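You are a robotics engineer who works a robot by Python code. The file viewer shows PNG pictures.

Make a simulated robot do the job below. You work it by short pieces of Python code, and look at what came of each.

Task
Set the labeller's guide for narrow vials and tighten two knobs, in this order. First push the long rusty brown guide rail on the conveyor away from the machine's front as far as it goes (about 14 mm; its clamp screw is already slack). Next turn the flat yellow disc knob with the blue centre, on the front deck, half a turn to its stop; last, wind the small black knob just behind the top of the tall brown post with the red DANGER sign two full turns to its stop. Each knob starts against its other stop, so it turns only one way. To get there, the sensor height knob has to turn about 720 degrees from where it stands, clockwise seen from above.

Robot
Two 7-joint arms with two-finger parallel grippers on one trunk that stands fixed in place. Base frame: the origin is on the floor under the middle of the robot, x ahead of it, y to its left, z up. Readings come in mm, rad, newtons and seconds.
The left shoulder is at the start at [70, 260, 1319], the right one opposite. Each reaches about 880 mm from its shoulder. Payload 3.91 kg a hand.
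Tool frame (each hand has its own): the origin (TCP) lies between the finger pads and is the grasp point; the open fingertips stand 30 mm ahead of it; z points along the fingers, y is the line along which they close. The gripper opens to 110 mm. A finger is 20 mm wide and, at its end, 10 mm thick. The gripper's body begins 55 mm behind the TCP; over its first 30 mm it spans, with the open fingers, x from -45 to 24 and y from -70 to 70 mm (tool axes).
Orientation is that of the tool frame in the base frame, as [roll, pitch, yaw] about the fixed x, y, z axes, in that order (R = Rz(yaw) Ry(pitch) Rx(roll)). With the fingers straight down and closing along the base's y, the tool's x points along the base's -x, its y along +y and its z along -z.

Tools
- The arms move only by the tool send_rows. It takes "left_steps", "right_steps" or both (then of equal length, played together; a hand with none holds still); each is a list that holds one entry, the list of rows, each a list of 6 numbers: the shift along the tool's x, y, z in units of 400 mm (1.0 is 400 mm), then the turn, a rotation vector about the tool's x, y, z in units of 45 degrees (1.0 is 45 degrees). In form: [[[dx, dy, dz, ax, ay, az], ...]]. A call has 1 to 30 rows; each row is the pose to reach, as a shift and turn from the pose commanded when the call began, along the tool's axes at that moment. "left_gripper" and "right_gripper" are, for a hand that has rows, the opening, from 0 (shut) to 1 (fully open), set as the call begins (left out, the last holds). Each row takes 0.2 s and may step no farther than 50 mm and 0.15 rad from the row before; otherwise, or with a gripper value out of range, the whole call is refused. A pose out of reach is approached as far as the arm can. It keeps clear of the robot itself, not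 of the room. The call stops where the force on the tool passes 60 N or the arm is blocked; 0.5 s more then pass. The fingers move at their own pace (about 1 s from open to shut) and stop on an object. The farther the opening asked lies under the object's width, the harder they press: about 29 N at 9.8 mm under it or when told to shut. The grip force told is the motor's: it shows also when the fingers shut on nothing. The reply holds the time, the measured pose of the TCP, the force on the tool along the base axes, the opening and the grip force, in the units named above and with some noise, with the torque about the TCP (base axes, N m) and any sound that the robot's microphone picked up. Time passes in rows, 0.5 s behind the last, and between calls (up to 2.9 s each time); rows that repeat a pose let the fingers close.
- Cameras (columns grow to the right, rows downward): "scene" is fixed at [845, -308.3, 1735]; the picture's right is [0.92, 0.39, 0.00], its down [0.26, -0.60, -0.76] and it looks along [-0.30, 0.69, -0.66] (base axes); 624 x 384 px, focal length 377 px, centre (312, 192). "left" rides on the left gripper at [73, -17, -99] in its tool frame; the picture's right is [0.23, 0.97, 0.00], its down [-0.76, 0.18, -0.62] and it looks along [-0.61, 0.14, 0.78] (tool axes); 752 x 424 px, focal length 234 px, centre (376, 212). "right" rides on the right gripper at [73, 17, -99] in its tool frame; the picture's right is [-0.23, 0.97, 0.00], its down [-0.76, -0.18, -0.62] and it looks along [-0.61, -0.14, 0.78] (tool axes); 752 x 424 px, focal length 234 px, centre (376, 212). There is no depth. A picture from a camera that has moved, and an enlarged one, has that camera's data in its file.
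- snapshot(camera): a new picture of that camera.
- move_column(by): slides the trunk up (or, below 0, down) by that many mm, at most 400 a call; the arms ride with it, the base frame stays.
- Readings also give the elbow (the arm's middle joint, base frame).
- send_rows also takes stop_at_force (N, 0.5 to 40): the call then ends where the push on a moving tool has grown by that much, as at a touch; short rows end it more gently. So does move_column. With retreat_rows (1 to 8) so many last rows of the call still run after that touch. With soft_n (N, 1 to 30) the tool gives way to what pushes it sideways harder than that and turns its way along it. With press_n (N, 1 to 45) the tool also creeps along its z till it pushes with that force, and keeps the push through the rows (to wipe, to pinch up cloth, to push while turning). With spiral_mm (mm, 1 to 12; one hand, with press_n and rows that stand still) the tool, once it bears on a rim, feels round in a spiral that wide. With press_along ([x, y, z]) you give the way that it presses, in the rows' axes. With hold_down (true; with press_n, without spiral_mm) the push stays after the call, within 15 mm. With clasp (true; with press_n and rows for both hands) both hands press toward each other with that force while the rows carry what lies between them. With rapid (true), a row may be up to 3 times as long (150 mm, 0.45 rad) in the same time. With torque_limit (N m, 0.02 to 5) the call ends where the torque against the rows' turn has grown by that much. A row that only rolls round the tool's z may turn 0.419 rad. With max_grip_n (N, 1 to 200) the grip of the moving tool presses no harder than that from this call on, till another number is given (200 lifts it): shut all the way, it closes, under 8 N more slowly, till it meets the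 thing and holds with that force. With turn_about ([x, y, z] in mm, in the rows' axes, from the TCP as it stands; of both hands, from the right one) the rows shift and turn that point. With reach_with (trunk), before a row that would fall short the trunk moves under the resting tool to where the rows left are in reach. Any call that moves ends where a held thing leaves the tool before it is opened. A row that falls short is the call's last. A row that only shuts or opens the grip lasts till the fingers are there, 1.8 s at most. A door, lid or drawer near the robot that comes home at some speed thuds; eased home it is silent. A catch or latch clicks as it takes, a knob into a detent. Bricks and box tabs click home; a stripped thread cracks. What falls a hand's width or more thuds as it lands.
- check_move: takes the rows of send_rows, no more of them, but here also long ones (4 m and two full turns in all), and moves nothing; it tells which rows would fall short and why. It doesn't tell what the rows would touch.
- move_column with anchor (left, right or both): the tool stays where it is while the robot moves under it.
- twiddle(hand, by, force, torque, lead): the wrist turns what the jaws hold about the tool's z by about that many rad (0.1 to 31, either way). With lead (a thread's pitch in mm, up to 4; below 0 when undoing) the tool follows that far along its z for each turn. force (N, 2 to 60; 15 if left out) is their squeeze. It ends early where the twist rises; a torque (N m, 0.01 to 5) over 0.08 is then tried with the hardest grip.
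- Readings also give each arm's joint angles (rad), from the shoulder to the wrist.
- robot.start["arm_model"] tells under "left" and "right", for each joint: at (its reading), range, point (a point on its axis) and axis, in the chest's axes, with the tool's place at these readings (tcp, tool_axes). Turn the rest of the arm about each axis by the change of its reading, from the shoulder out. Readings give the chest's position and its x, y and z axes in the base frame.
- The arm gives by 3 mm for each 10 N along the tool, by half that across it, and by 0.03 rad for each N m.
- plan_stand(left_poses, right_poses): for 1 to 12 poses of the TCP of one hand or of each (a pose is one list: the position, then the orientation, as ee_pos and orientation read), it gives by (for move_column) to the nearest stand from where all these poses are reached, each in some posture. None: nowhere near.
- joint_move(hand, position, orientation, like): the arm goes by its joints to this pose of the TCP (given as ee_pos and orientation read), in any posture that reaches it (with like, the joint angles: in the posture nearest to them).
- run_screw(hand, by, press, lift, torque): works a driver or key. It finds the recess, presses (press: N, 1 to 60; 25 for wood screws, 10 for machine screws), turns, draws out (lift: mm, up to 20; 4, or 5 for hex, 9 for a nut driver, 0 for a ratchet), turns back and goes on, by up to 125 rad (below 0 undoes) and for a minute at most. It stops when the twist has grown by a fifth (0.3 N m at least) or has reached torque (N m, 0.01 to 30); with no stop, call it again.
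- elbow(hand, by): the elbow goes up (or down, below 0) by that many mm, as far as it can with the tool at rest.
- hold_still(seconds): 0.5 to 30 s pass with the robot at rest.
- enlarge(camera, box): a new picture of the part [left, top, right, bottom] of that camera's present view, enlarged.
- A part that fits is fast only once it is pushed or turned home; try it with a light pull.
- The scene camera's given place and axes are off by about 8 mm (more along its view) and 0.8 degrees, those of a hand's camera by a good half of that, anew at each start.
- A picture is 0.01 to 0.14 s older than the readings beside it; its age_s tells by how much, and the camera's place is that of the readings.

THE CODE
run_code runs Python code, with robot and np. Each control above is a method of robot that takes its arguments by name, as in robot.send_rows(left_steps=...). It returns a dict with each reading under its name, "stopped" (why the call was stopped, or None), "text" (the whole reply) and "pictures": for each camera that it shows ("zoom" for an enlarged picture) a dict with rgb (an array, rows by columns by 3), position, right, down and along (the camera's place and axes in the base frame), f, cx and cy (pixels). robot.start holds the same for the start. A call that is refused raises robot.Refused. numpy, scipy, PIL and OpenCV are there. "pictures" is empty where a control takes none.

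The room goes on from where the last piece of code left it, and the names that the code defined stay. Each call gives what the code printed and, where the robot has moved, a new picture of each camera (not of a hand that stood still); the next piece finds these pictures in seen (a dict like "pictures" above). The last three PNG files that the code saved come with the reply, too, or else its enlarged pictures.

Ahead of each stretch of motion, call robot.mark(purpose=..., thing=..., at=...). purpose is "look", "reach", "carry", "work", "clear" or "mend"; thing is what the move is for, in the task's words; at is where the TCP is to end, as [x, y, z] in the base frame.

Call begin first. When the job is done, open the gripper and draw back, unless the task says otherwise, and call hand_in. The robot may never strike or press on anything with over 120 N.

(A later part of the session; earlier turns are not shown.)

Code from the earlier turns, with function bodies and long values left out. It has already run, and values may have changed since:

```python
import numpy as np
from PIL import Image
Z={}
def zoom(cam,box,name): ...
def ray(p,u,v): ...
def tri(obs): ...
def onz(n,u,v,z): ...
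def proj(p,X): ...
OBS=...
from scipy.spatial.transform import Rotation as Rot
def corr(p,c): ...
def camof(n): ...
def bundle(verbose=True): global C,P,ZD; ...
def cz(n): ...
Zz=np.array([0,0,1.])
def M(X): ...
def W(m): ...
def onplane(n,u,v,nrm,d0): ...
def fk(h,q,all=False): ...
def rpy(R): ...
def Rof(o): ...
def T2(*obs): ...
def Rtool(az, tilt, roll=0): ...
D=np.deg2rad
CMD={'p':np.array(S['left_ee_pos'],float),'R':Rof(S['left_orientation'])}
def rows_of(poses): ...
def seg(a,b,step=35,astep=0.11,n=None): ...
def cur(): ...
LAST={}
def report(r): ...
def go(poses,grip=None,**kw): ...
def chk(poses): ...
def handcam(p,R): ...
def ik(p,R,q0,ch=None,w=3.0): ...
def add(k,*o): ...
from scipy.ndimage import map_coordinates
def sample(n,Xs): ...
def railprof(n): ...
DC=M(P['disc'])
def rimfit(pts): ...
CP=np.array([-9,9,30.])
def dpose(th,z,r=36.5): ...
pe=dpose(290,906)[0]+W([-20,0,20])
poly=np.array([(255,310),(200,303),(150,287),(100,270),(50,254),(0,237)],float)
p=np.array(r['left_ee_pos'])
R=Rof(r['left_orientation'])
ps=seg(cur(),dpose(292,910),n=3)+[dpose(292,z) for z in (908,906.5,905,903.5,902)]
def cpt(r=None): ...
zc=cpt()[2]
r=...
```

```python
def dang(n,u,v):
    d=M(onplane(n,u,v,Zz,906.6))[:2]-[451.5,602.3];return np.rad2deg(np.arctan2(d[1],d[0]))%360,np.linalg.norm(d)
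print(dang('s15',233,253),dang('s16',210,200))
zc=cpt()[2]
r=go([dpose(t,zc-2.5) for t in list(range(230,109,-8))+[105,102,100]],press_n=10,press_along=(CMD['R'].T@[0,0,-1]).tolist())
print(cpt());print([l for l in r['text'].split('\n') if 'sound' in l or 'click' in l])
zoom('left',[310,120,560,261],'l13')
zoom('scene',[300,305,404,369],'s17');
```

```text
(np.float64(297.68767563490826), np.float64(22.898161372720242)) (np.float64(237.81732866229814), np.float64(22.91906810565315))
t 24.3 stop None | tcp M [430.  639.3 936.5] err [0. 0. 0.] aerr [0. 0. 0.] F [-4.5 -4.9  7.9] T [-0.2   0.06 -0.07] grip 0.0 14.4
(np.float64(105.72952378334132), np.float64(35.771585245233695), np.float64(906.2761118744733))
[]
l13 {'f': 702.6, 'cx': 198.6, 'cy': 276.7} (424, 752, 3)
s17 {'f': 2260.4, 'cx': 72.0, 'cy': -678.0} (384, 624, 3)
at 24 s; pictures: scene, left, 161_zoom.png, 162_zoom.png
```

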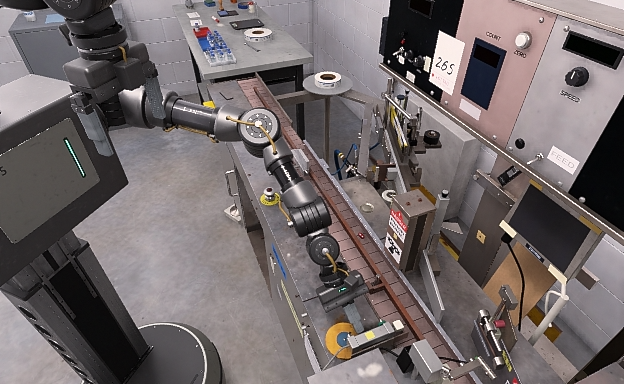

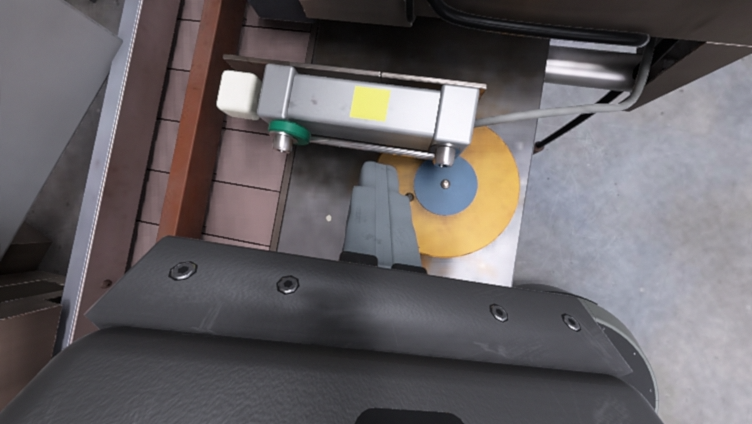

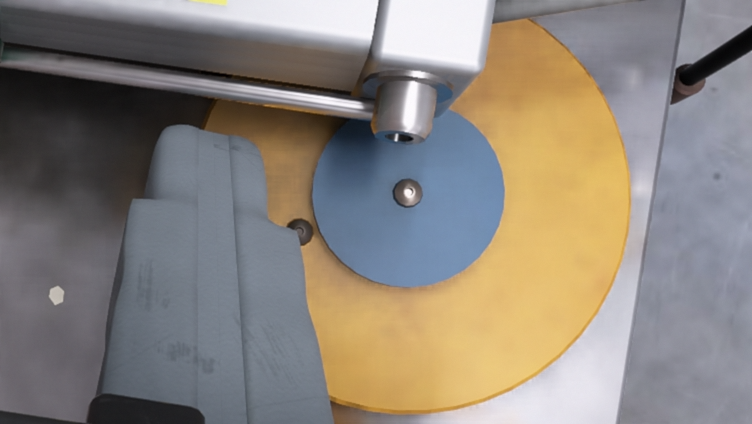

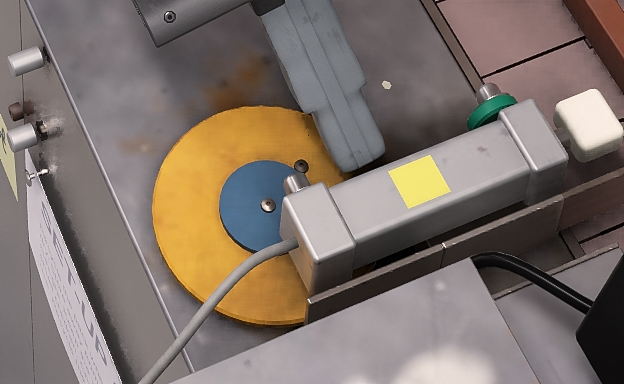

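```python
print('disc',dang('s15',233,253),dang('s17',301.5,166))
add('disc',('l11',342.5,241),('l12',351,157.5),('l13',408,192.5));add('wspot',('l11',65,331),('l12',42,264),('l13',56,295))
bundle(False);print(C,ZD)
for k in ['disc','knobtop','postBL','postBR','postFL','bolt1','bolt2']: print(k,M(P[k]).round(1),[np.round(proj(cz(n),P[k])-[u,v],1).tolist() for n,u,v in OBS[k]])
pr=np.array([384.9,44.9,1445.5]);Rr=Rof([-3.14,-0.002,3.139])
for u,v in [(339,72),(393,40),(358,148),(412,115)]: print('box',Rr.T@(onplane('s13',u,v,np.array([1.,0,0]),430)-pr))
for u,v in [(230,190),(296,368),(289,374),(443,238),(468,243),(247,366)]: print('fing',Rr.T@(onplane('s13',u,v,np.array([0,1.,0]),44.9+(-55 if u<350 else 55))-pr))
K=M(P['knobtop']);q=cz('s11');print('dia',60*((P['knobtop']-q['position'])@q['along'])/q['f'])
print('col FR',T2(('s11',362,155),('l6',459,182)),'col FL',T2(('s11',346,115),('l6',484,121)))
for dz in (0,-3,-18,-20): print(dz,proj(q,P['knobtop']+[0,0,dz]),proj(cz('l6'),P['knobtop']+[0,0,dz]))
```

```text
disc (np.float64(297.68767563490826), np.float64(22.898161372720242)) (np.float64(119.49235287471484), np.float64(22.953404578959137))
[[ -0.314   6.83  -20.804   0.003  -0.003   0.008]
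 [  1.143   1.782   1.772  -0.005   0.003   0.005]
 [ -0.066   0.122   5.913   0.003  -0.002  -0.004]] 899.2439653080548
disc [451.9 602.7 909.2] [[0.4, 0.8], [0.3, 0.0], [0.1, -1.3], [0.3, 0.6], [3.3, 1.5], [-0.1, -2.1], [-1.2, 1.6]]
knobtop [ 315.1  925.7 1147. ] [[-0.2, 0.3], [0.3, -0.0]]
postBL [ 264.9  885.2 1130.4] [[0.0, -0.0], [-0.0, 0.0]]
postBR [ 342.2  885.3 1130.7] [[-0.3, 0.4], [0.4, -0.1]]
postFL [ 264.5  811.4 1131.1] [[-1.4, 1.3], [2.0, -0.3]]
bolt1 [ 303.5  830.8 1135.9] [[1.1, -1.2], [-1.5, 0.2]]
bolt2 [ 304.   864.5 1135.8] [[0.0, -0.0], [-0.0, 0.0]]
box [-44.955 -14.823 -91.855]
box [-44.872  15.861 -93.295]
box [-45.024 -17.912 -61.394]
box [-44.94   13.913 -61.995]
fing [-11.472 -55.056 -54.023]
fing [ -5.999 -54.932  33.272]
fing [  0.299 -54.94   38.223]
fing [ 4.534 55.034 28.795]
fing [-11.148  55.074  28.195]
fing [ 26.315 -55.004  40.894]
dia 18.11897201255285
col FR (array([ 319.271,  912.035, 1130.898]), [0.1, 0.1]) col FL (array([ 302.187,  918.774, 1130.997]), [0.1, 0.1])
0 [402.793  94.826] [551.791 164.977]
-3 [400.577 102.336] [541.353 160.166]
-18 [389.64  139.409] [490.662 136.796]
-20 [388.199 144.293] [484.085 133.765]
at 24 s; pictures: none, as the robot has not moved
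```

```python
KT=P['knobtop'].copy()
AZ=D(9);TI=D(66)
Rk=Rtool(AZ,TI);dh=np.array([np.cos(AZ),np.sin(AZ),0]);yk=Rk[:,1]
print('tool y',yk)
def kpose(s,lat=0,dz=0):
    # s: how far the knob lies ahead of the TCP (horizontal); lat: TCP offset along tool y
    return (KT+Zz*(-2+10.3+dz)-dh*s+yk*lat,Rk)
for s in (26,1): print(s,Rk.T@(KT-Zz*2-kpose(s)[0]))
p=kpose(1)[0]
for t in ([-10,0,30],[-45,17,-61],[-45,-17,-61],[-24,70,-55]): print(t,M(p+Rk@t))
p0,R0=cur();rv=Rot.from_matrix(R0.T@Rk).as_rotvec()
pe=kpose(55,0,18)[0]
ps=[];n=18
for i in range(1,n+1):
    t=i/n;s=0.5*(1-np.cos(np.pi*t))*0.85+0.15*t
    c1=p0+W([-50,0,150]);c2=pe-dh*130+Zz*50
    p=(1-s)**3*p0+3*s*(1-s)**2*c1+3*s*s*(1-s)*c2+s**3*pe
    ps.append((p,R0@Rot.from_rotvec(rv*np.clip((i-2)/12,0,1)).as_matrix()))
for p,R in ps: print(M(p+R@[-10,0,30]).round(),M(p+R@[-45,0,-61]).round())
chk(ps+[kpose(26),kpose(14,10),kpose(1,10),kpose(-4,-10)])
```

```text
tool y [ 0.156 -0.988  0.   ]
26 [ 1.166  0.    27.942]
1 [-9.003  0.     5.103]
[-10, 0, 30] [ 328.217  943.817 1133.992]
[-45, 17, -61] [ 284.739  855.052 1139.031]
[-45, -17, -61] [ 257.232  875.037 1139.031]
[-24, 70, -55] [ 335.859  835.244 1155.775]
[439. 646. 914.] [354. 635. 961.]
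[434. 647. 927.] [350. 636. 974.]
[427. 650. 945.] [342. 633. 988.]
[417. 655. 967.] [ 331.  631. 1007.]
[403. 663. 994.] [ 317.  633. 1029.]
[ 386.  675. 1022.] [ 301.  639. 1054.]
[ 365.  691. 1052.] [ 282.  649. 1079.]
[ 344.  711. 1080.] [ 263.  663. 1104.]
[ 323.  734. 1105.] [ 245.  681. 1126.]
[ 305.  760. 1127.] [ 230.  701. 1144.]
[ 291.  786. 1143.] [ 219.  721. 1157.]
[ 282.  812. 1155.] [ 215.  742. 1165.]
[ 278.  836. 1161.] [ 215.  761. 1168.]
[ 278.  857. 1162.] [ 221.  778. 1167.]
[ 283.  874. 1161.] [ 225.  795. 1166.]
[ 288.  887. 1157.] [ 231.  808. 1162.]
[ 293.  895. 1154.] [ 236.  817. 1159.]
[ 296.  900. 1152.] [ 239.  821. 1157.]
every row is in reach
at 24 s; pictures: scene
```

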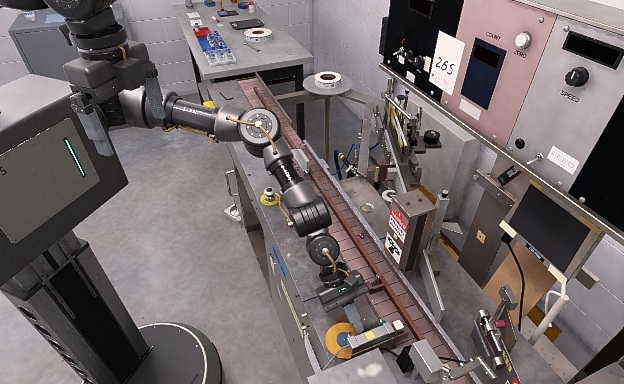

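```python
ps=[];n=18
for i in range(1,n+1):
    t=i/n;s=0.5*(1-np.cos(np.pi*t))*0.85+0.15*t
    c1=p0+W([-20,0,190]);c2=pe-dh*150+Zz*65
    p=(1-s)**3*p0+3*s*(1-s)**2*c1+3*s*s*(1-s)*c2+s**3*pe
    ps.append((p,R0@Rot.from_rotvec(rv*np.clip((i-2)/12,0,1)).as_matrix()))
chk(ps)
robot.mark(purpose='reach',thing='small black knob behind the top of the tall brown post',at=kpose(26)[0].tolist())
r=go(ps);print(r['left_joint angles'],r['chest position'])
zoom('left',[290,70,490,183],'l14')
zoom('scene',[385,175,489,239],'s18')
zoom('scene',[300,305,404,369],'s19');
```

```text
every row is in reach
t 28.2 stop None | tcp M [ 284.   882.  1166.3] err [ 1.3  0.7 -7. ] aerr [0.4 0.1 0.3] F [ 0.4 -0.4 -0.3] T [-0.01 -0.    0.02] grip 0.0 14.8
[1.696, 0.709, -1.969, 1.192, -0.349, -0.48, -1.077] [0.5, 1.0, 1313.6]
l14 {'f': 876.7, 'cx': 323.5, 'cy': 532.8} (424, 752, 3)
s18 {'f': 2260.4, 'cx': -438.0, 'cy': 102.0} (384, 624, 3)
s19 {'f': 2260.4, 'cx': 72.0, 'cy': -678.0} (384, 624, 3)
at 28 s; pictures: scene, right, left, 168_zoom.png, 169_zoom.png, 170_zoom.png
```

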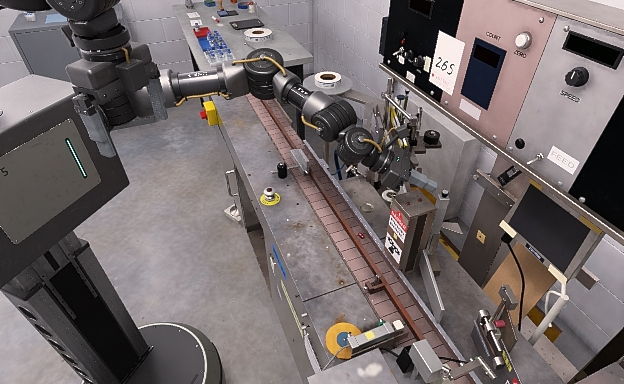

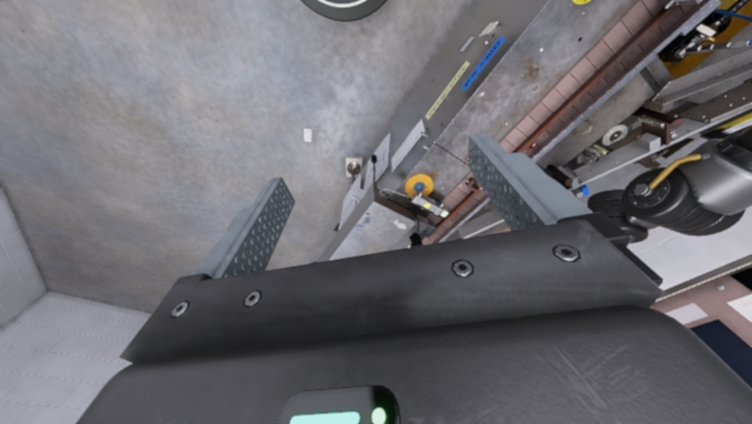

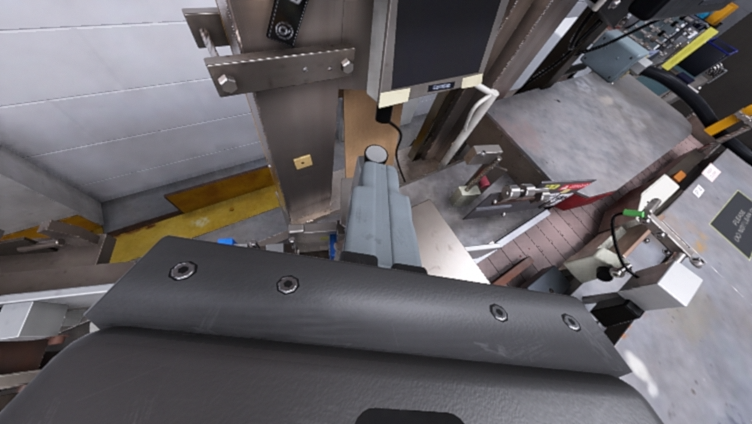

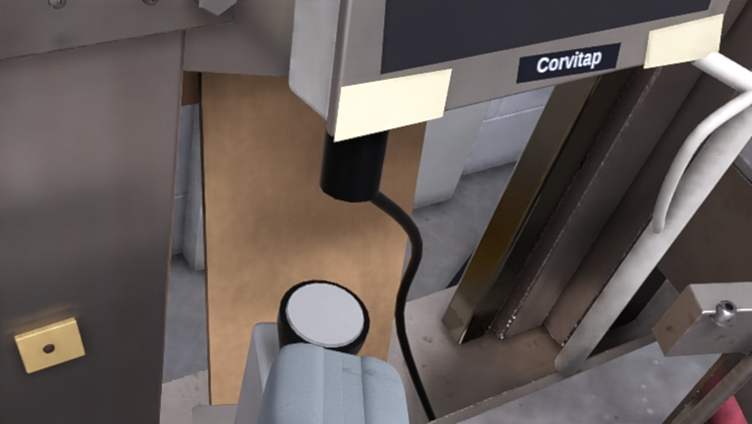

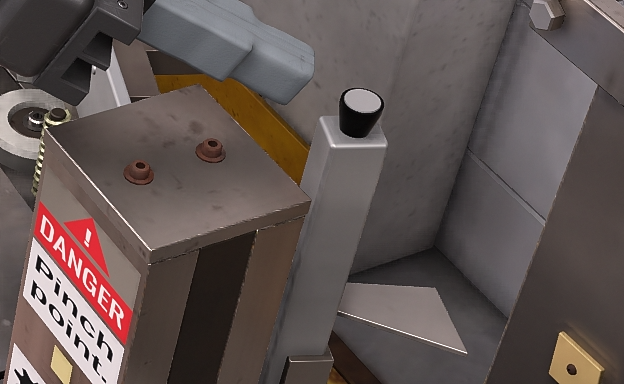

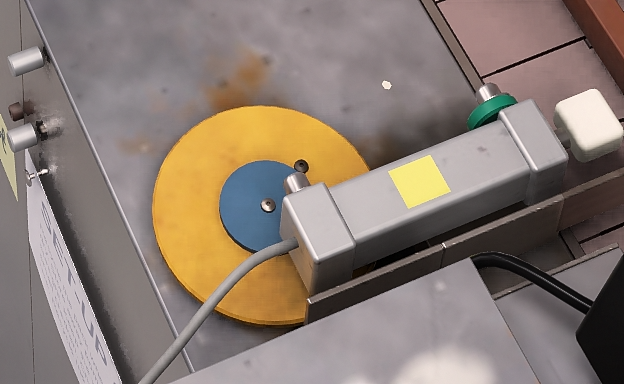

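```python
import cv2
r=robot.snapshot(camera='left');print(r['text'][:300])
r=LAST['r'];p=np.array(r['left_ee_pos']);R=Rof(r['left_orientation'])
CMD['p'],CMD['R']=p.copy(),R.copy()
print(proj(cz('l14'),KT),T2(('s11',403,94.5),('l14',325,314)),T2(('l6',551.5,165),('l14',325,314)))
def overlay(n,p,R,w=0):
    im=np.ascontiguousarray(Z[n]['rgb']).copy();q=cz(n)
    def L(a,b,c): cv2.line(im,tuple(np.round(proj(q,p+R@a)).astype(int).tolist()),tuple(np.round(proj(q,p+R@b)).astype(int).tolist()),c,1)
    for sg in(-1,1):
        for y in (sg*w/2,sg*(w/2+10)):
            L([-10,y,30],[10,y,30],(255,0,0))
            for x in(-10,10): L([x,y,30],[x,y,0],(0,255,0))
        for x in(-10,10): L([x,sg*w/2,30],[x,sg*(w/2+10),30],(255,0,0))
    return im
Image.fromarray(overlay('l14',p,R)).save('o1.png');Image.fromarray(overlay('s18',p,R)[:200,120:440]).resize((960,600)).save('o2.png')
zoom('left',[355,140,398,164],'l15');Image.fromarray(Z['l15']['rgb']).save('o3.png')
```

```text
taken
[325.089 314.942] (array([ 315.086,  925.819, 1147.158]), [0.0, 0.0]) (array([ 315.32 ,  925.983, 1146.864]), [0.1, 0.1])
l15 {'f': 3738.4, 'cx': 368.0, 'cy': 1172.0} (424, 752, 3)
at 28 s; pictures: o1.png, o2.png, o3.png
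```

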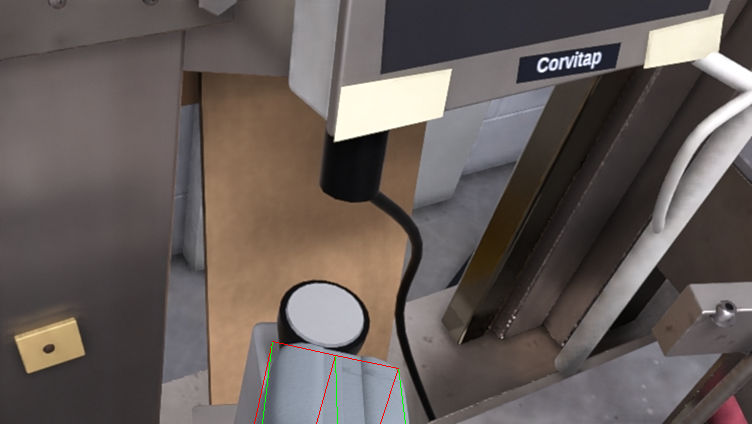

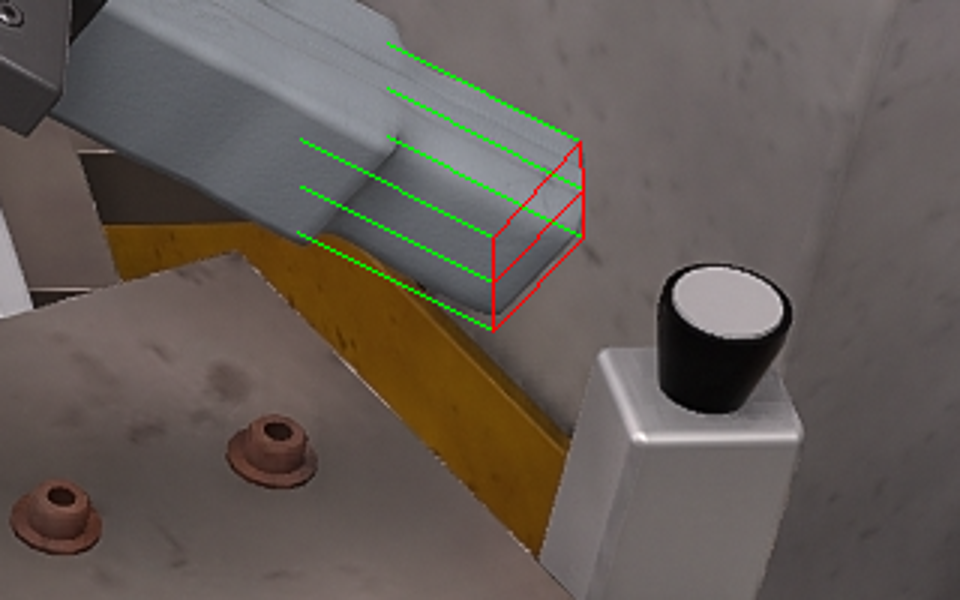

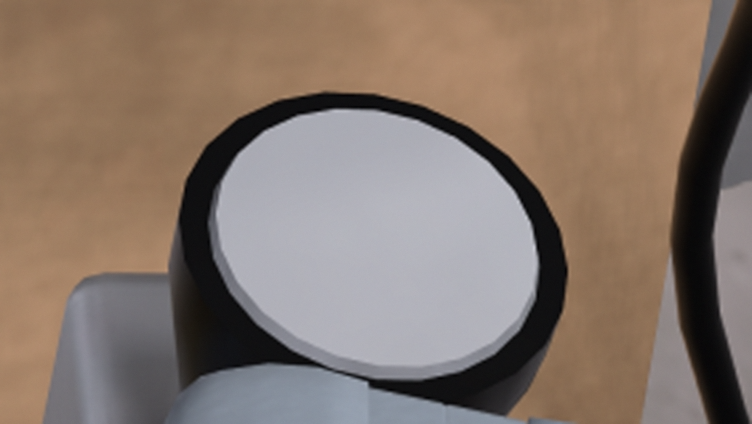

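```python
from scipy.ndimage import gaussian_filter, label, binary_fill_holes
KT=W([315.2,925.9,1147.0])
def capview(nshots=6):
    full=robot.snapshot(camera='left')['pictures']['left'];u,v=proj(corr(full,C[2]),KT);u=int(round(u));v=int(round(v))
    acc=0
    for i in range(nshots):
        p=robot.enlarge(camera='left',box=[u-32,v-18,u+32,v+18])['pictures']['zoom'];acc=acc+p['rgb'].astype(float)
    p=dict(p);p['rgb']=acc/nshots;Z['ltmp']=p
    g=np.arange(-14,14,0.1);A,B=np.meshgrid(g,g)
    im=sample('ltmp',KT+A[...,None]*yk-B[...,None]*dh)
    return im
def capnorm(im):
    g=im.mean(-1);m=np.abs(g-np.median(g[120:160,120:160]))<14;l,_=label(m);m=binary_fill_holes(l==l[140,140])
    m=cv2.morphologyEx(m.astype(np.uint8),cv2.MORPH_OPEN,cv2.getStructuringElement(cv2.MORPH_ELLIPSE,(61,61)))>0
    ys,xs=np.nonzero(m);cx,cy=xs.mean(),ys.mean()
    Y,X=np.mgrid[-70:71,-70:71];c=map_coordinates(g,[Y+cy,X+cx],order=1);mm=X**2+Y**2<66**2
    Am=np.stack([np.ones(mm.sum()),X[mm],Y[mm]],1);co=np.linalg.lstsq(Am,c[mm],rcond=None)[0]
    d=np.where(mm,c-co[0]-co[1]*X-co[2]*Y,0)
    return gaussian_filter(d,2),((cx-140)/10,(140-cy)/10,np.sqrt(m.sum()/np.pi)/10),co
cap0=capview();d0,info,co=capnorm(cap0);print(info,co,d0.std())
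capb=capview();db,info,co=capnorm(capb);print(info,co,db.std(),np.corrcoef(d0.ravel(),db.ravel())[0,1])
def vis(d): return np.repeat(cv2.resize(np.clip(128+d*50,0,255),(280,280))[...,None],3,-1)
Image.fromarray(np.hstack([cap0,vis(d0),vis(db)]).astype(np.uint8)).save('cap.png')
```

```text
(np.float64(0.08615302798643824), np.float64(0.30889450242637795), np.float64(6.919780067215116)) [183.181   0.057   0.027] 1.5724764972282772
(np.float64(0.08615302798643824), np.float64(0.307844180017284), np.float64(6.919780067215116)) [180.629   0.056   0.026] 1.5560298963480872 0.9996359596658835
at 28 s; pictures: cap.png
```

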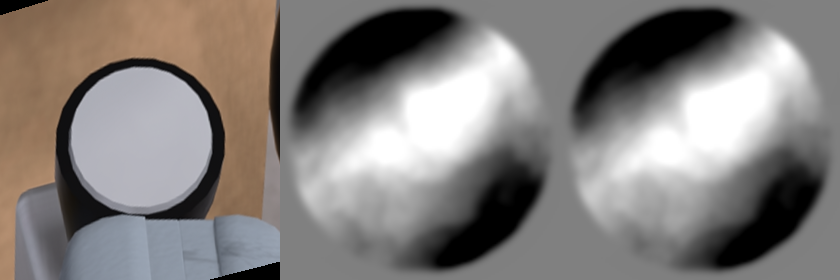

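```python
robot.mark(purpose='reach',thing='small black knob behind the top of the tall brown post',at=kpose(25,3)[0].tolist())
ps=seg(cur(),kpose(42,0,5),n=3)+[kpose(35,0.5,2.5),kpose(29,1.5,0.7),kpose(25,3,0)]
r=go(ps,grip=25/110)
def kst(r=None):
    r=r or LAST['r'];d=np.array(r['left_ee_pos'])-kpose(0)[0];F=np.array(r['left_contact_force']);T=np.array(r['left_ft_torque'])
    print('  s %.1f lat %.1f dz %.1f | F along %.1f lat %.1f up %.1f | Tz %.3f'%(-d@dh,d@yk,d[2],F@dh,F@yk,F[2],T[2]));return -d@dh,d@yk,d[2]
kst()
zoom('left',[290,120,490,233],'l16')
zoom('scene',[400,175,478,223],'s20');
```

```text
t 29.8 stop None | tcp M [ 304.1  904.7 1157. ] err [1.2 0.8 1.7] aerr [-0.1  0.1 -0.1] F [-0.7  0.1  0.9] T [ 0.01  0.03 -0.01] grip 25.0 0.1
  s 23.6 lat 3.5 dz 1.7 | F along -0.3 lat -0.7 up 0.9 | Tz -0.010
l16 {'f': 876.7, 'cx': 323.5, 'cy': 345.2} (424, 752, 3)
s20 {'f': 3013.9, 'cx': -704.0, 'cy': 136.0} (384, 624, 3)
at 30 s; pictures: scene, left, 189_zoom.png, 190_zoom.png
```

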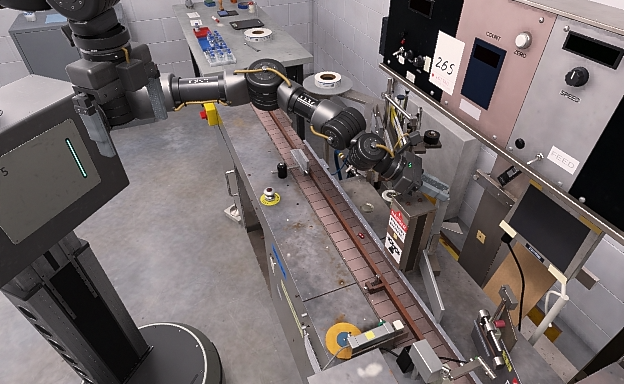

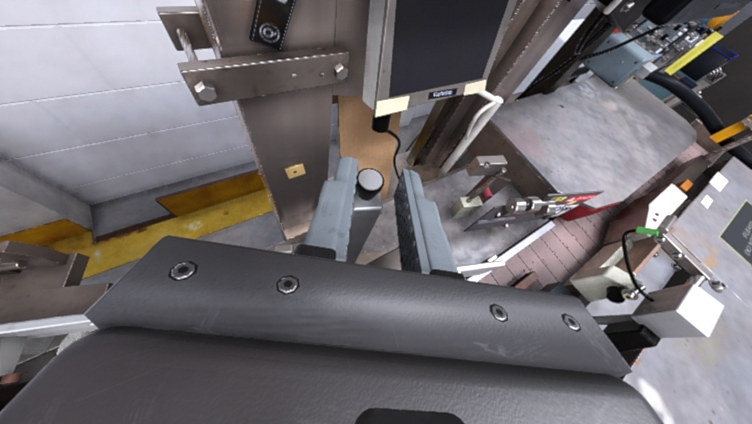

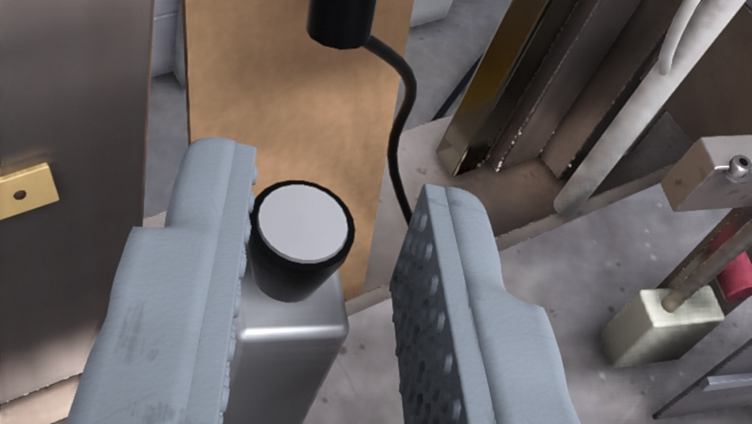

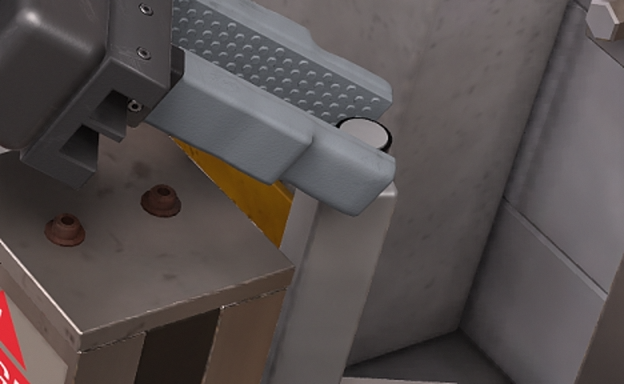

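```python
def capfeat(im,deg=3):
    g=im.mean(-1);m=np.abs(g-np.median(g[120:160,120:160]))<16;l,_=label(m);m=binary_fill_holes(l==l[140,140])
    m=cv2.morphologyEx(m.astype(np.uint8),cv2.MORPH_OPEN,cv2.getStructuringElement(cv2.MORPH_ELLIPSE,(81,81)))>0
    l,_=label(m);m=l==l[140,140]
    ys,xs=np.nonzero(m);cx,cy=xs.mean(),ys.mean()
    Y,X=np.mgrid[-70:71,-70:71];c=map_coordinates(gaussian_filter(g,1.5),[Y+cy,X+cx],order=1);mm=X**2+Y**2<58**2
    Am=np.stack([(X[mm]/60)**i*(Y[mm]/60)**j for i in range(deg+1) for j in range(deg+1-i)],1);co=np.linalg.lstsq(Am,c[mm],rcond=None)[0]
    d=np.zeros_like(c);d[mm]=c[mm]-Am@co
    return d,np.array([(cx-140)/10,(140-cy)/10,np.sqrt(m.sum()/np.pi)/10])
def caprot(a,b,deg=3):
    da,_=capfeat(a,deg);db,inf=capfeat(b,deg)
    cs=np.array([np.corrcoef(cv2.warpAffine(da,cv2.getRotationMatrix2D((70,70),-t,1),(141,141)).ravel(),db.ravel())[0,1] for t in range(360)])
    pk=[t for t in range(360) if cs[t]>=cs[t-1] and cs[t]>cs[(t+1)%360]];pk.sort(key=lambda t:-cs[t])
    return [(t,round(float(cs[t]),2)) for t in pk[:3]],inf.round(1)
caps=[cap0,capview()];print('before',caprot(caps[0],caps[1]))
robot.mark(purpose='work',thing='small black knob behind the top of the tall brown post',at=kpose(2,4)[0].tolist())
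DZ=-2.2
ps=[kpose(25.5,6,DZ),kpose(25.5,9,DZ)]+[kpose(s,9,DZ) for s in (22,17,12,7,3)]
r=go(ps);kst()
caps.append(capview());print('after',caprot(caps[1],caps[-1]),caprot(caps[0],caps[-1]))
def showcaps():
    cc=caps[-4:]
    Image.fromarray(np.vstack([np.hstack(cc),np.hstack([vis(capfeat(c)[0]*4) for c in cc])]).astype(np.uint8)).save('cap.png')
showcaps()
Image.fromarray(zoom('scene',[380,175,484,239],'s21')['rgb']).save('o1.png')
```

```text
before ([(357, 0.35), (185, 0.33), (180, 0.33)], array([-0.5, -0.7,  6.9]))
t 31.7 stop None | tcp M [ 316.6  921.5 1155.4] err [-4.1  3.3  2.3] aerr [ 0.4  0.2 -0.2] F [-6.6  1.6  0.9] T [-0.03  0.07  0.02] grip 26.0 2.5
  s 2.7 lat 3.8 dz 0.1 | F along -2.6 lat -6.3 up 0.9 | Tz 0.020
after ([(130, 0.34), (38, 0.34), (215, 0.32)], array([-0.3, -0.2,  6.9])) ([(218, 0.29), (118, 0.2), (57, 0.18)], array([-0.3, -0.2,  6.9]))
s21 {'f': 2260.4, 'cx': -408.0, 'cy': 102.0} (384, 624, 3)
at 32 s; pictures: scene, left, cap.png, o1.png
```

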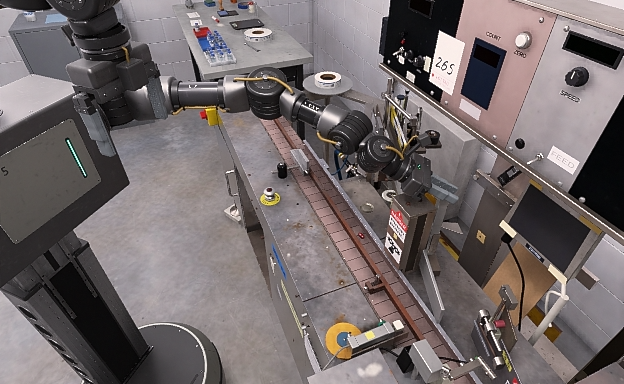

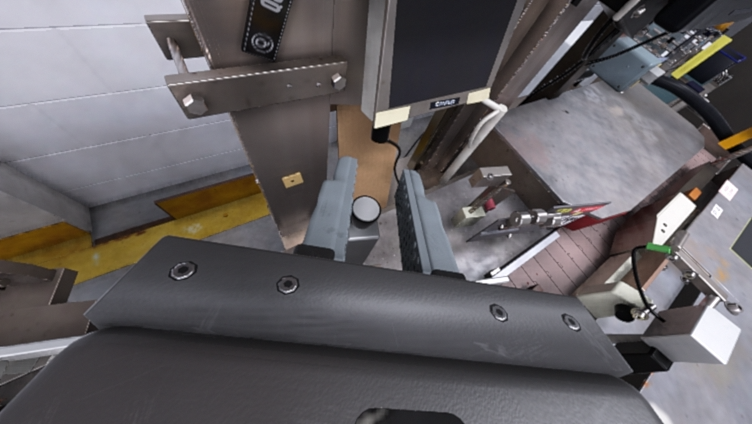

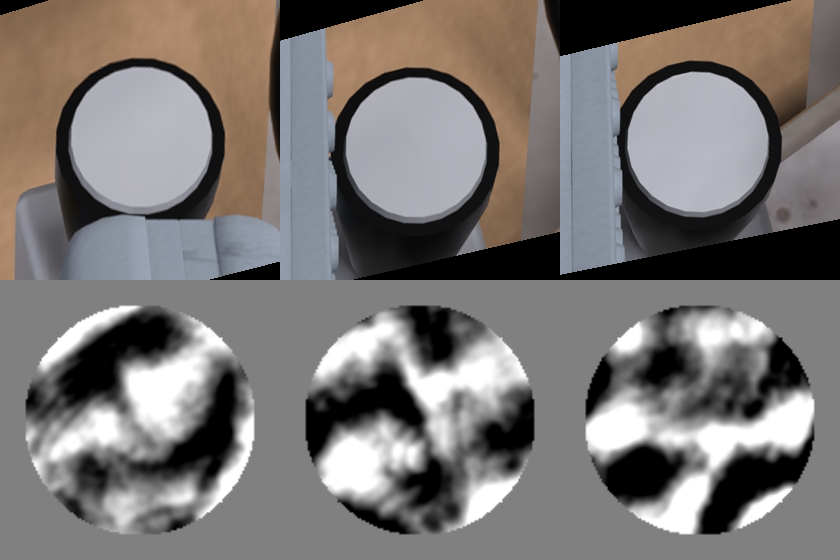

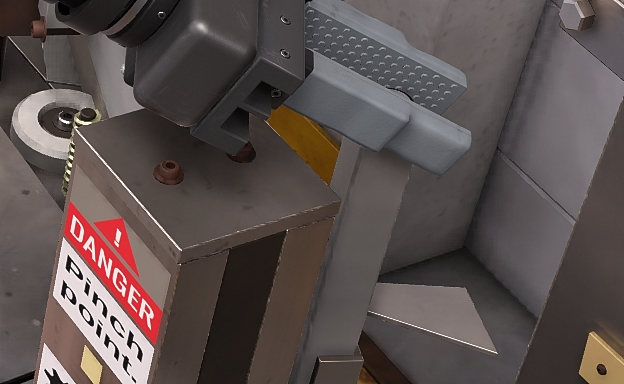

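```python
def capfine(im,s1=1.5,s2=5):
    g=im.mean(-1);_,inf=capfeat(im);cx,cy=140+inf[0]*10,140-inf[1]*10
    # refine the centre on the cap's edge
    th=np.deg2rad(np.arange(0,360,1.));rr=np.arange(60,80,0.25)
    for it in range(2):
        pr=map_coordinates(gaussian_filter(g,0.8),[cy+np.outer(np.sin(th),rr),cx+np.outer(np.cos(th),rr)],order=1)
        gr=np.clip(-np.gradient(pr,axis=1),0,None)**2;re=(gr*rr).sum(1)/gr.sum(1)
        cx+=2*np.mean(re*np.cos(th));cy+=2*np.mean(re*np.sin(th))
    Y,X=np.mgrid[-70:71,-70:71];c=map_coordinates(g,[Y+cy,X+cx],order=1);mm=(X**2+Y**2<61**2)
    Am=np.stack([(X[mm]/60)**i*(Y[mm]/60)**j for i in range(6) for j in range(6-i)],1);co=np.linalg.lstsq(Am,c[mm],rcond=None)[0]
    d=np.zeros_like(c);d[mm]=c[mm]-Am@co
    d=(gaussian_filter(d,s1)-gaussian_filter(d,s2))*(X**2+Y**2<56**2)
    return d,np.fft.rfft(re)/180
def caprot2(a,b,**k):
    da,_=capfine(a,**k);db,_=capfine(b,**k)
    cs=np.array([cv2.matchTemplate(db.astype('f4'),cv2.warpAffine(da,cv2.getRotationMatrix2D((70,70),-t,1),(141,141))[3:-3,3:-3].astype('f4'),cv2.TM_CCOEFF_NORMED).max() for t in range(360)])
    pk=[t for t in range(360) if cs[t]>=max(cs[(t+j)%360] for j in range(-8,9))];pk.sort(key=lambda t:-cs[t])
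    return [(t,round(float(cs[t]),2)) for t in pk[:3]]
for i,j in[(0,1),(0,2),(1,2)]: print(i,j,caprot2(caps[i],caps[j]),caprot2(caps[i],caps[j],s1=2.5,s2=8))
for c in caps:
    f=capfine(c)[1];k=12+np.argmax(np.abs(f[12:40]));print(k,abs(f[k]),np.rad2deg(-np.angle(f[k]))/k)
Image.fromarray(np.hstack([vis(capfine(c)[0]*12) for c in caps]).astype(np.uint8)).save('cap.png')
a=zoom('scene',[335,180,491,276],'s7b');Image.fromarray(np.hstack([Z['s7']['rgb'][:,250:520],a['rgb'][:,250:520]])).resize((1080,768)).save('o1.png')
```

```text
0 1 [(359, 0.35), (93, 0.21), (209, 0.14)] [(356, 0.56), (96, 0.34), (204, 0.2)]
0 2 [(117, 0.22), (8, 0.18), (217, 0.18)] [(114, 0.3), (217, 0.25), (7, 0.25)]
1 2 [(122, 0.35), (219, 0.22), (313, 0.18)] [(123, 0.48), (315, 0.32), (217, 0.28)]
24 0.1843831818261372 -6.001307464094552
24 0.20399782181181172 -5.702830297412316
24 0.2173302988625715 -4.908573938384309
s7b {'f': 1506.9, 'cx': -92.0, 'cy': 48.0} (384, 624, 3)
at 32 s; pictures: cap.png, o1.png
```

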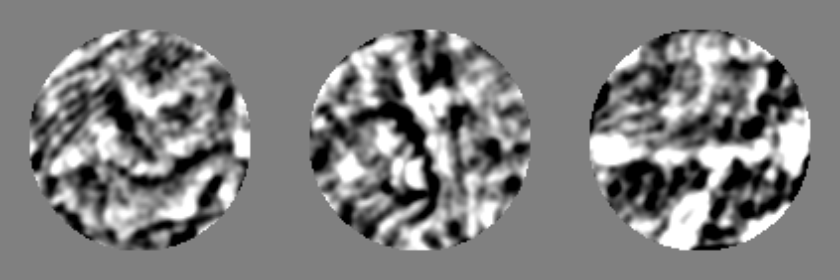

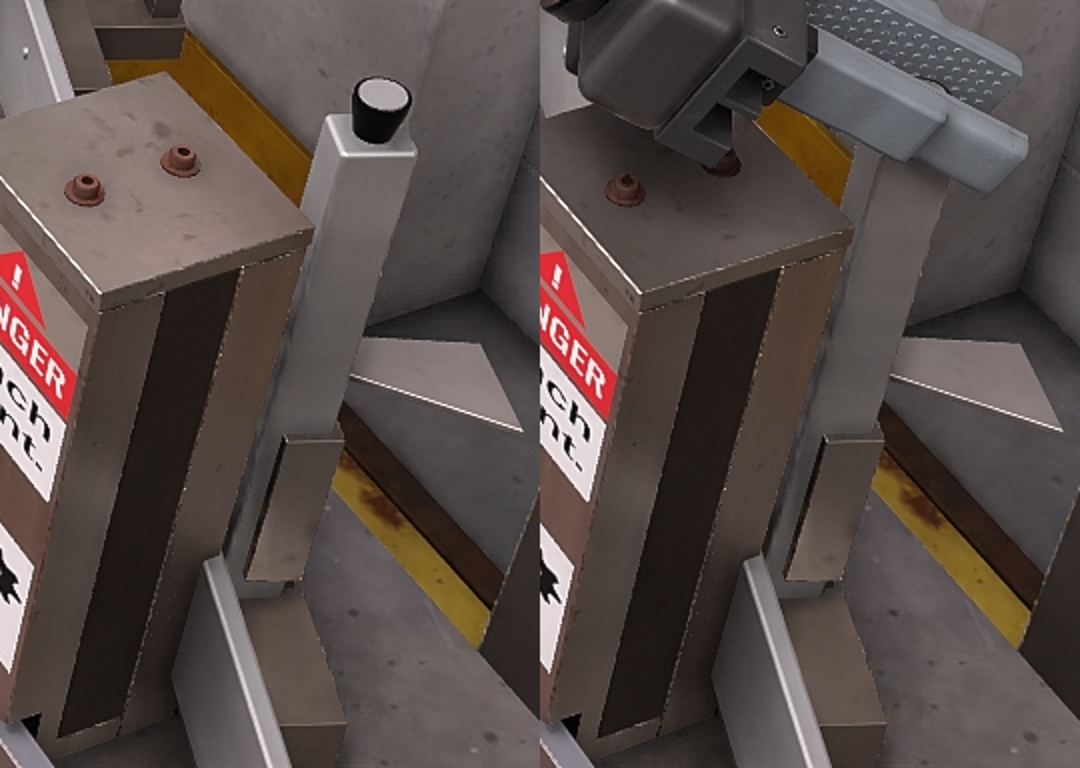

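```python
def back(L=11): return [kpose(2.5,0,DZ),kpose(2,-L+3,DZ),kpose(2.5,-L,DZ)]+[kpose(s,-L,DZ) for s in (6,11,17,22,26.5)]
def fwd(L=10.5): return [kpose(27,0,DZ),kpose(27,L-3,DZ),kpose(26.5,L,DZ)]+[kpose(s,L,DZ) for s in (23,18,12,7,2.5)]
def phase(c): return np.rad2deg(-np.angle(capfine(c)[1][24]))/24
def track():
    caps.append(capview(10));print('  facet step',round((phase(caps[-1])-phase(caps[-2]))%15,1),'total',round((phase(caps[-1])-phase(caps[1]))%15,1))
    for i in range(len(caps)-1): print('  vs',i,caprot2(caps[i],caps[-1]),caprot2(caps[i],caps[-1],s1=2.5,s2=8))
r=go(back());kst();track()
Image.fromarray(np.vstack([np.hstack(caps[-4:]),np.hstack([vis(capfine(c)[0]*12) for c in caps[-4:]])]).astype(np.uint8)).save('cap.png')
```

```text
t 33.8 stop None | tcp M [ 296.   908.6 1153.9] err [ 5.3 -2.3  0.8] aerr [-0.4  0.2 -0.1] F [ 6.6 -2.1  0.2] T [-0.02 -0.06 -0.12] grip 25.9 2.9
  s 25.3 lat -5.4 dz -1.4 | F along 2.2 lat 6.5 up 0.2 | Tz -0.120
  facet step 10.7 total 11.5
  vs 0 [(281, 0.24), (79, 0.16), (19, 0.13)] [(282, 0.3), (88, 0.23), (21, 0.21)]
  vs 1 [(277, 0.22), (244, 0.18), (83, 0.18)] [(283, 0.27), (242, 0.26), (181, 0.23)]
  vs 2 [(161, 0.26), (325, 0.22), (225, 0.14)] [(162, 0.4), (330, 0.37), (223, 0.22)]
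at 34 s; pictures: scene, left, cap.png
```

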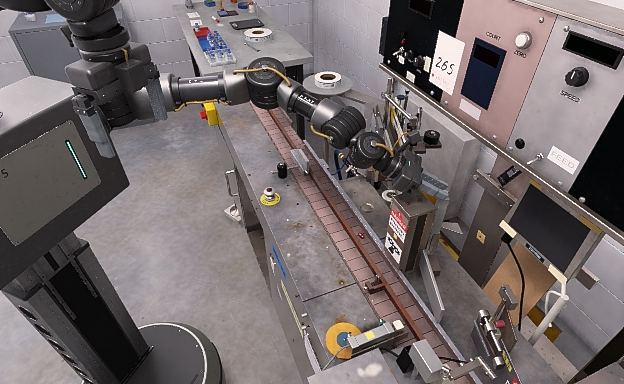

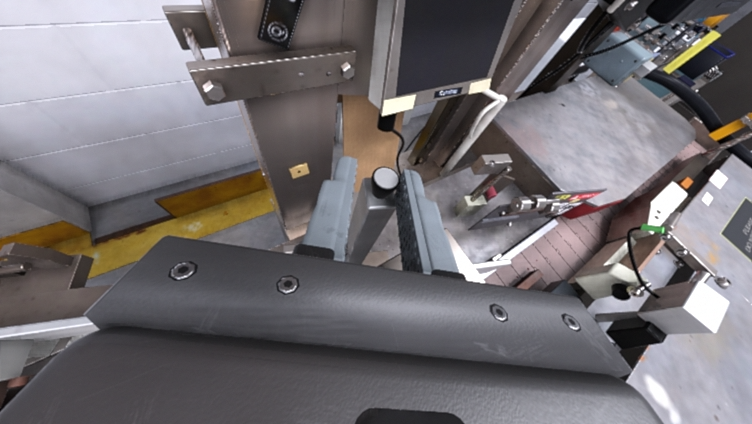

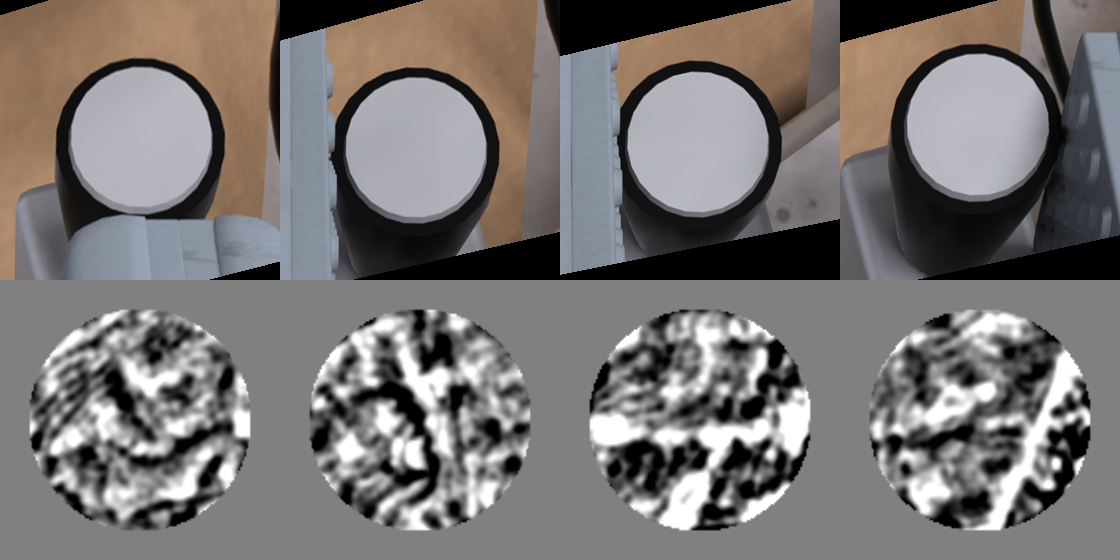

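```python
r=go(fwd());kst();track()
r=go(back());kst();track()
Image.fromarray(np.vstack([np.hstack(caps[-4:]),np.hstack([vis(capfine(c)[0]*12) for c in caps[-4:]])]).astype(np.uint8)).save('cap.png')
```

```text
t 36.1 stop None | tcp M [ 317.3  922.1 1154.3] err [-4.9  4.4  1.2] aerr [ 0.4  0.  -0.2] F [-6.2  2.8  0. ] T [0.01 0.05 0.01] grip 25.9 3.1
  s 1.8 lat 3.9 dz -1.0 | F along -1.4 lat -6.7 up 0.0 | Tz 0.010
  facet step 7.3 total 3.7
  vs 0 [(67, 0.19), (80, 0.18), (47, 0.16)] [(40, 0.25), (81, 0.23), (154, 0.22)]
  vs 1 [(55, 0.2), (297, 0.16), (158, 0.12)] [(300, 0.3), (53, 0.26), (158, 0.14)]
  vs 2 [(356, 0.31), (180, 0.28), (283, 0.18)] [(358, 0.5), (179, 0.49), (287, 0.27)]
  vs 3 [(133, 0.17), (65, 0.16), (195, 0.14)] [(133, 0.25), (65, 0.23), (199, 0.23)]
t 38.5 stop None | tcp M [ 295.8  909.3 1153.8] err [ 5.1 -1.7  0.7] aerr [-0.5  0.2 -0. ] F [ 6.3 -3.5 -1. ] T [-0.01 -0.04 -0.18] grip 26.0 2.9
  s 24.9 lat -5.9 dz -1.5 | F along 0.9 lat 7.1 up -1.0 | Tz -0.180
  facet step 2.7 total 6.4
  vs 0 [(330, 0.3), (229, 0.26), (18, 0.13)] [(331, 0.38), (228, 0.35), (20, 0.18)]
  vs 1 [(236, 0.33), (35, 0.2), (337, 0.12)] [(235, 0.46), (29, 0.23), (124, 0.16)]
  vs 2 [(107, 0.29), (335, 0.16), (79, 0.15)] [(109, 0.34), (334, 0.3), (165, 0.25)]
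  vs 3 [(1, 0.5), (307, 0.29), (52, 0.13)] [(1, 0.65), (305, 0.44), (55, 0.22)]
  vs 4 [(154, 0.29), (296, 0.18), (342, 0.14)] [(157, 0.4), (297, 0.31), (341, 0.21)]
at 39 s; pictures: scene, cap.png
```

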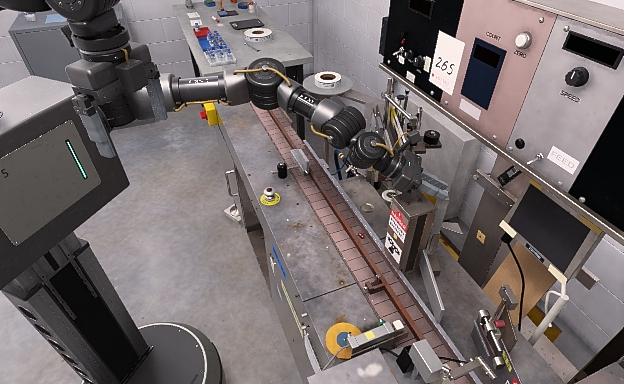

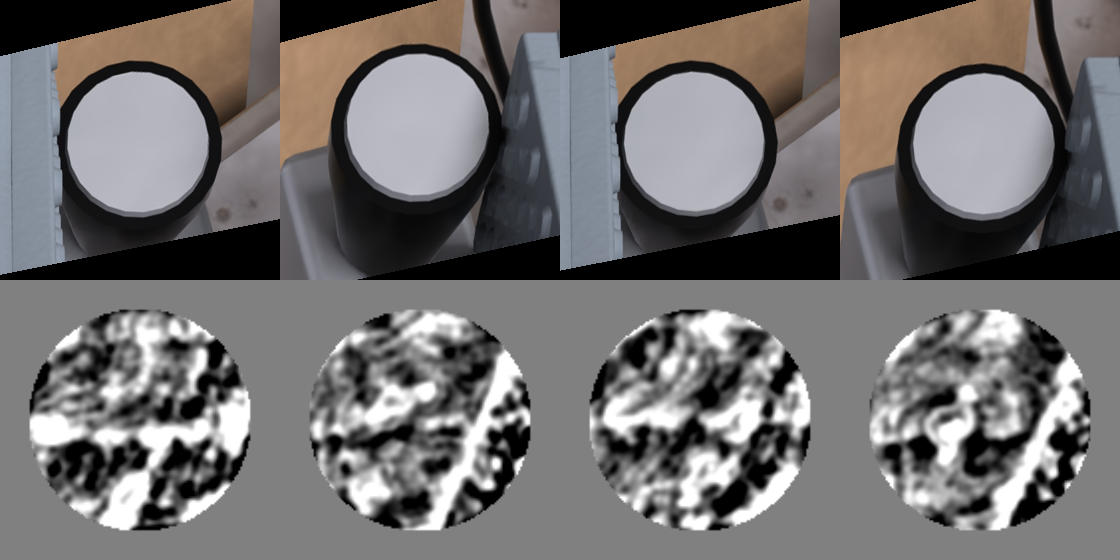

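```python
r=go(fwd()[:-2]+[kpose(s,10.5,DZ) for s in (8,4.5,1.5)]);kst();track()
print([l for l in r['text'].split('\n') if 'sound' in l.lower() or 'click' in l])
Image.fromarray(np.vstack([np.hstack([caps[0],caps[1],caps[-1]]),np.hstack([vis(capfine(c)[0]*12) for c in [caps[0],caps[1],caps[-1]]])]).astype(np.uint8)).save('cap.png')
```

```text
t 40.8 stop None | tcp M [ 315.   919.3 1154.7] err [-7.8  0.8  1.6] aerr [ 0.7  0.1 -0.2] F [-9.3 -0.4 -0.1] T [-0.02  0.09  0.04] grip 26.4 4.0
  s 5.4 lat 3.7 dz -0.6 | F along -5.7 lat -7.3 up -0.1 | Tz 0.040
  facet step 8.4 total 14.8
  vs 0 [(1, 0.23), (115, 0.18), (93, 0.16)] [(359, 0.31), (100, 0.23), (181, 0.16)]
  vs 1 [(1, 0.31), (186, 0.17), (271, 0.14)] [(359, 0.48), (185, 0.21), (125, 0.18)]
  vs 2 [(222, 0.21), (37, 0.2), (335, 0.14)] [(37, 0.31), (220, 0.31), (335, 0.25)]
  vs 3 [(175, 0.22), (246, 0.18), (58, 0.17)] [(176, 0.33), (245, 0.31), (60, 0.21)]
  vs 4 [(298, 0.2), (324, 0.18), (111, 0.13)] [(296, 0.26), (327, 0.22), (53, 0.19)]
  vs 5 [(124, 0.25), (162, 0.17), (34, 0.16)] [(121, 0.35), (237, 0.27), (166, 0.26)]
[]
at 41 s; pictures: scene, left, cap.png
```

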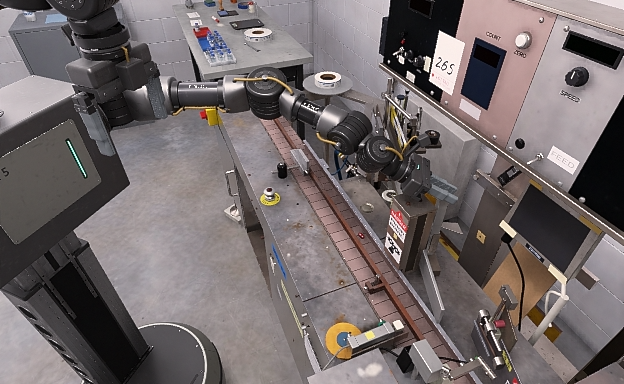

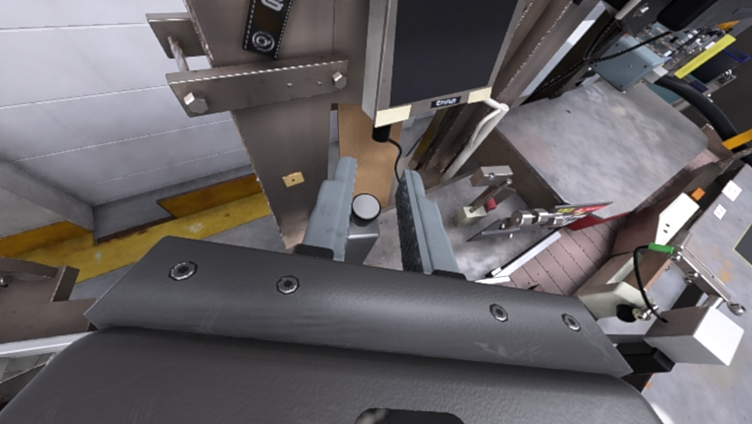

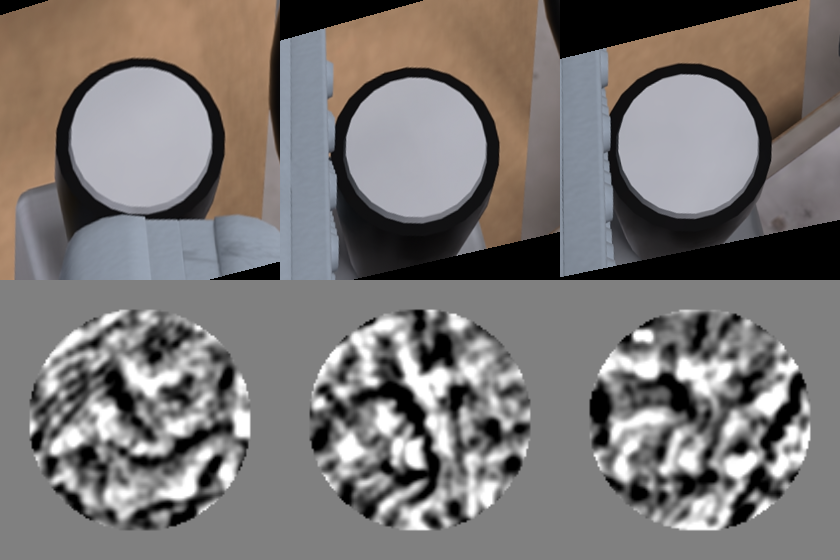

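```python
print('screen corner',T2(('s10',351,204),('l14',341,87)))
ps=[kpose(2,5,DZ),kpose(2.5,1,0),kpose(6,0,8),kpose(18,0,22),kpose(40,0,38),kpose(72,0,52),kpose(110,0,64),kpose(150,0,73),kpose(185,0,78),kpose(210,0,80),kpose(220,0,80)]
chk(ps)
robot.mark(purpose='clear',thing='small black knob behind the top of the tall brown post',at=ps[-1][0].tolist())
r=go(ps,grip=1)
a=zoom('scene',[330,250,434,314],'s2c');b=zoom('scene',[310,300,414,364],'s1c');c=zoom('scene',[335,180,491,276],'s7c')
print(railprof('s2'),railprof('s2c'))
Image.fromarray(np.vstack([np.hstack([Z['s2']['rgb'],a['rgb']]),np.hstack([Z['s1']['rgb'],b['rgb']]),np.hstack([Z['s7']['rgb'],c['rgb']])])).save('cmp.png')
```

```text
screen corner (array([ 404.901, 1044.723, 1087.577]), [0.3, 0.3])
every row is in reach
t 43.4 stop None | tcp M [ 187.3  748.2 1236.8] err [1.4 0.3 1.5] aerr [-0.2  0.1 -0.2] F [ 0.4 -0.2  0.1] T [-0.02 -0.04  0.02] grip 109.6 0.1
s2c {'f': 2260.4, 'cx': -108.0, 'cy': -348.0} (384, 624, 3)
s1c {'f': 2260.4, 'cx': 12.0, 'cy': -648.0} (384, 624, 3)
s7c {'f': 1506.9, 'cx': -92.0, 'cy': 48.0} (384, 624, 3)
(np.float64(745.0), np.float64(736.25)) (np.float64(758.75), np.float64(750.0))
at 43 s; pictures: scene, left, cmp.png
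```

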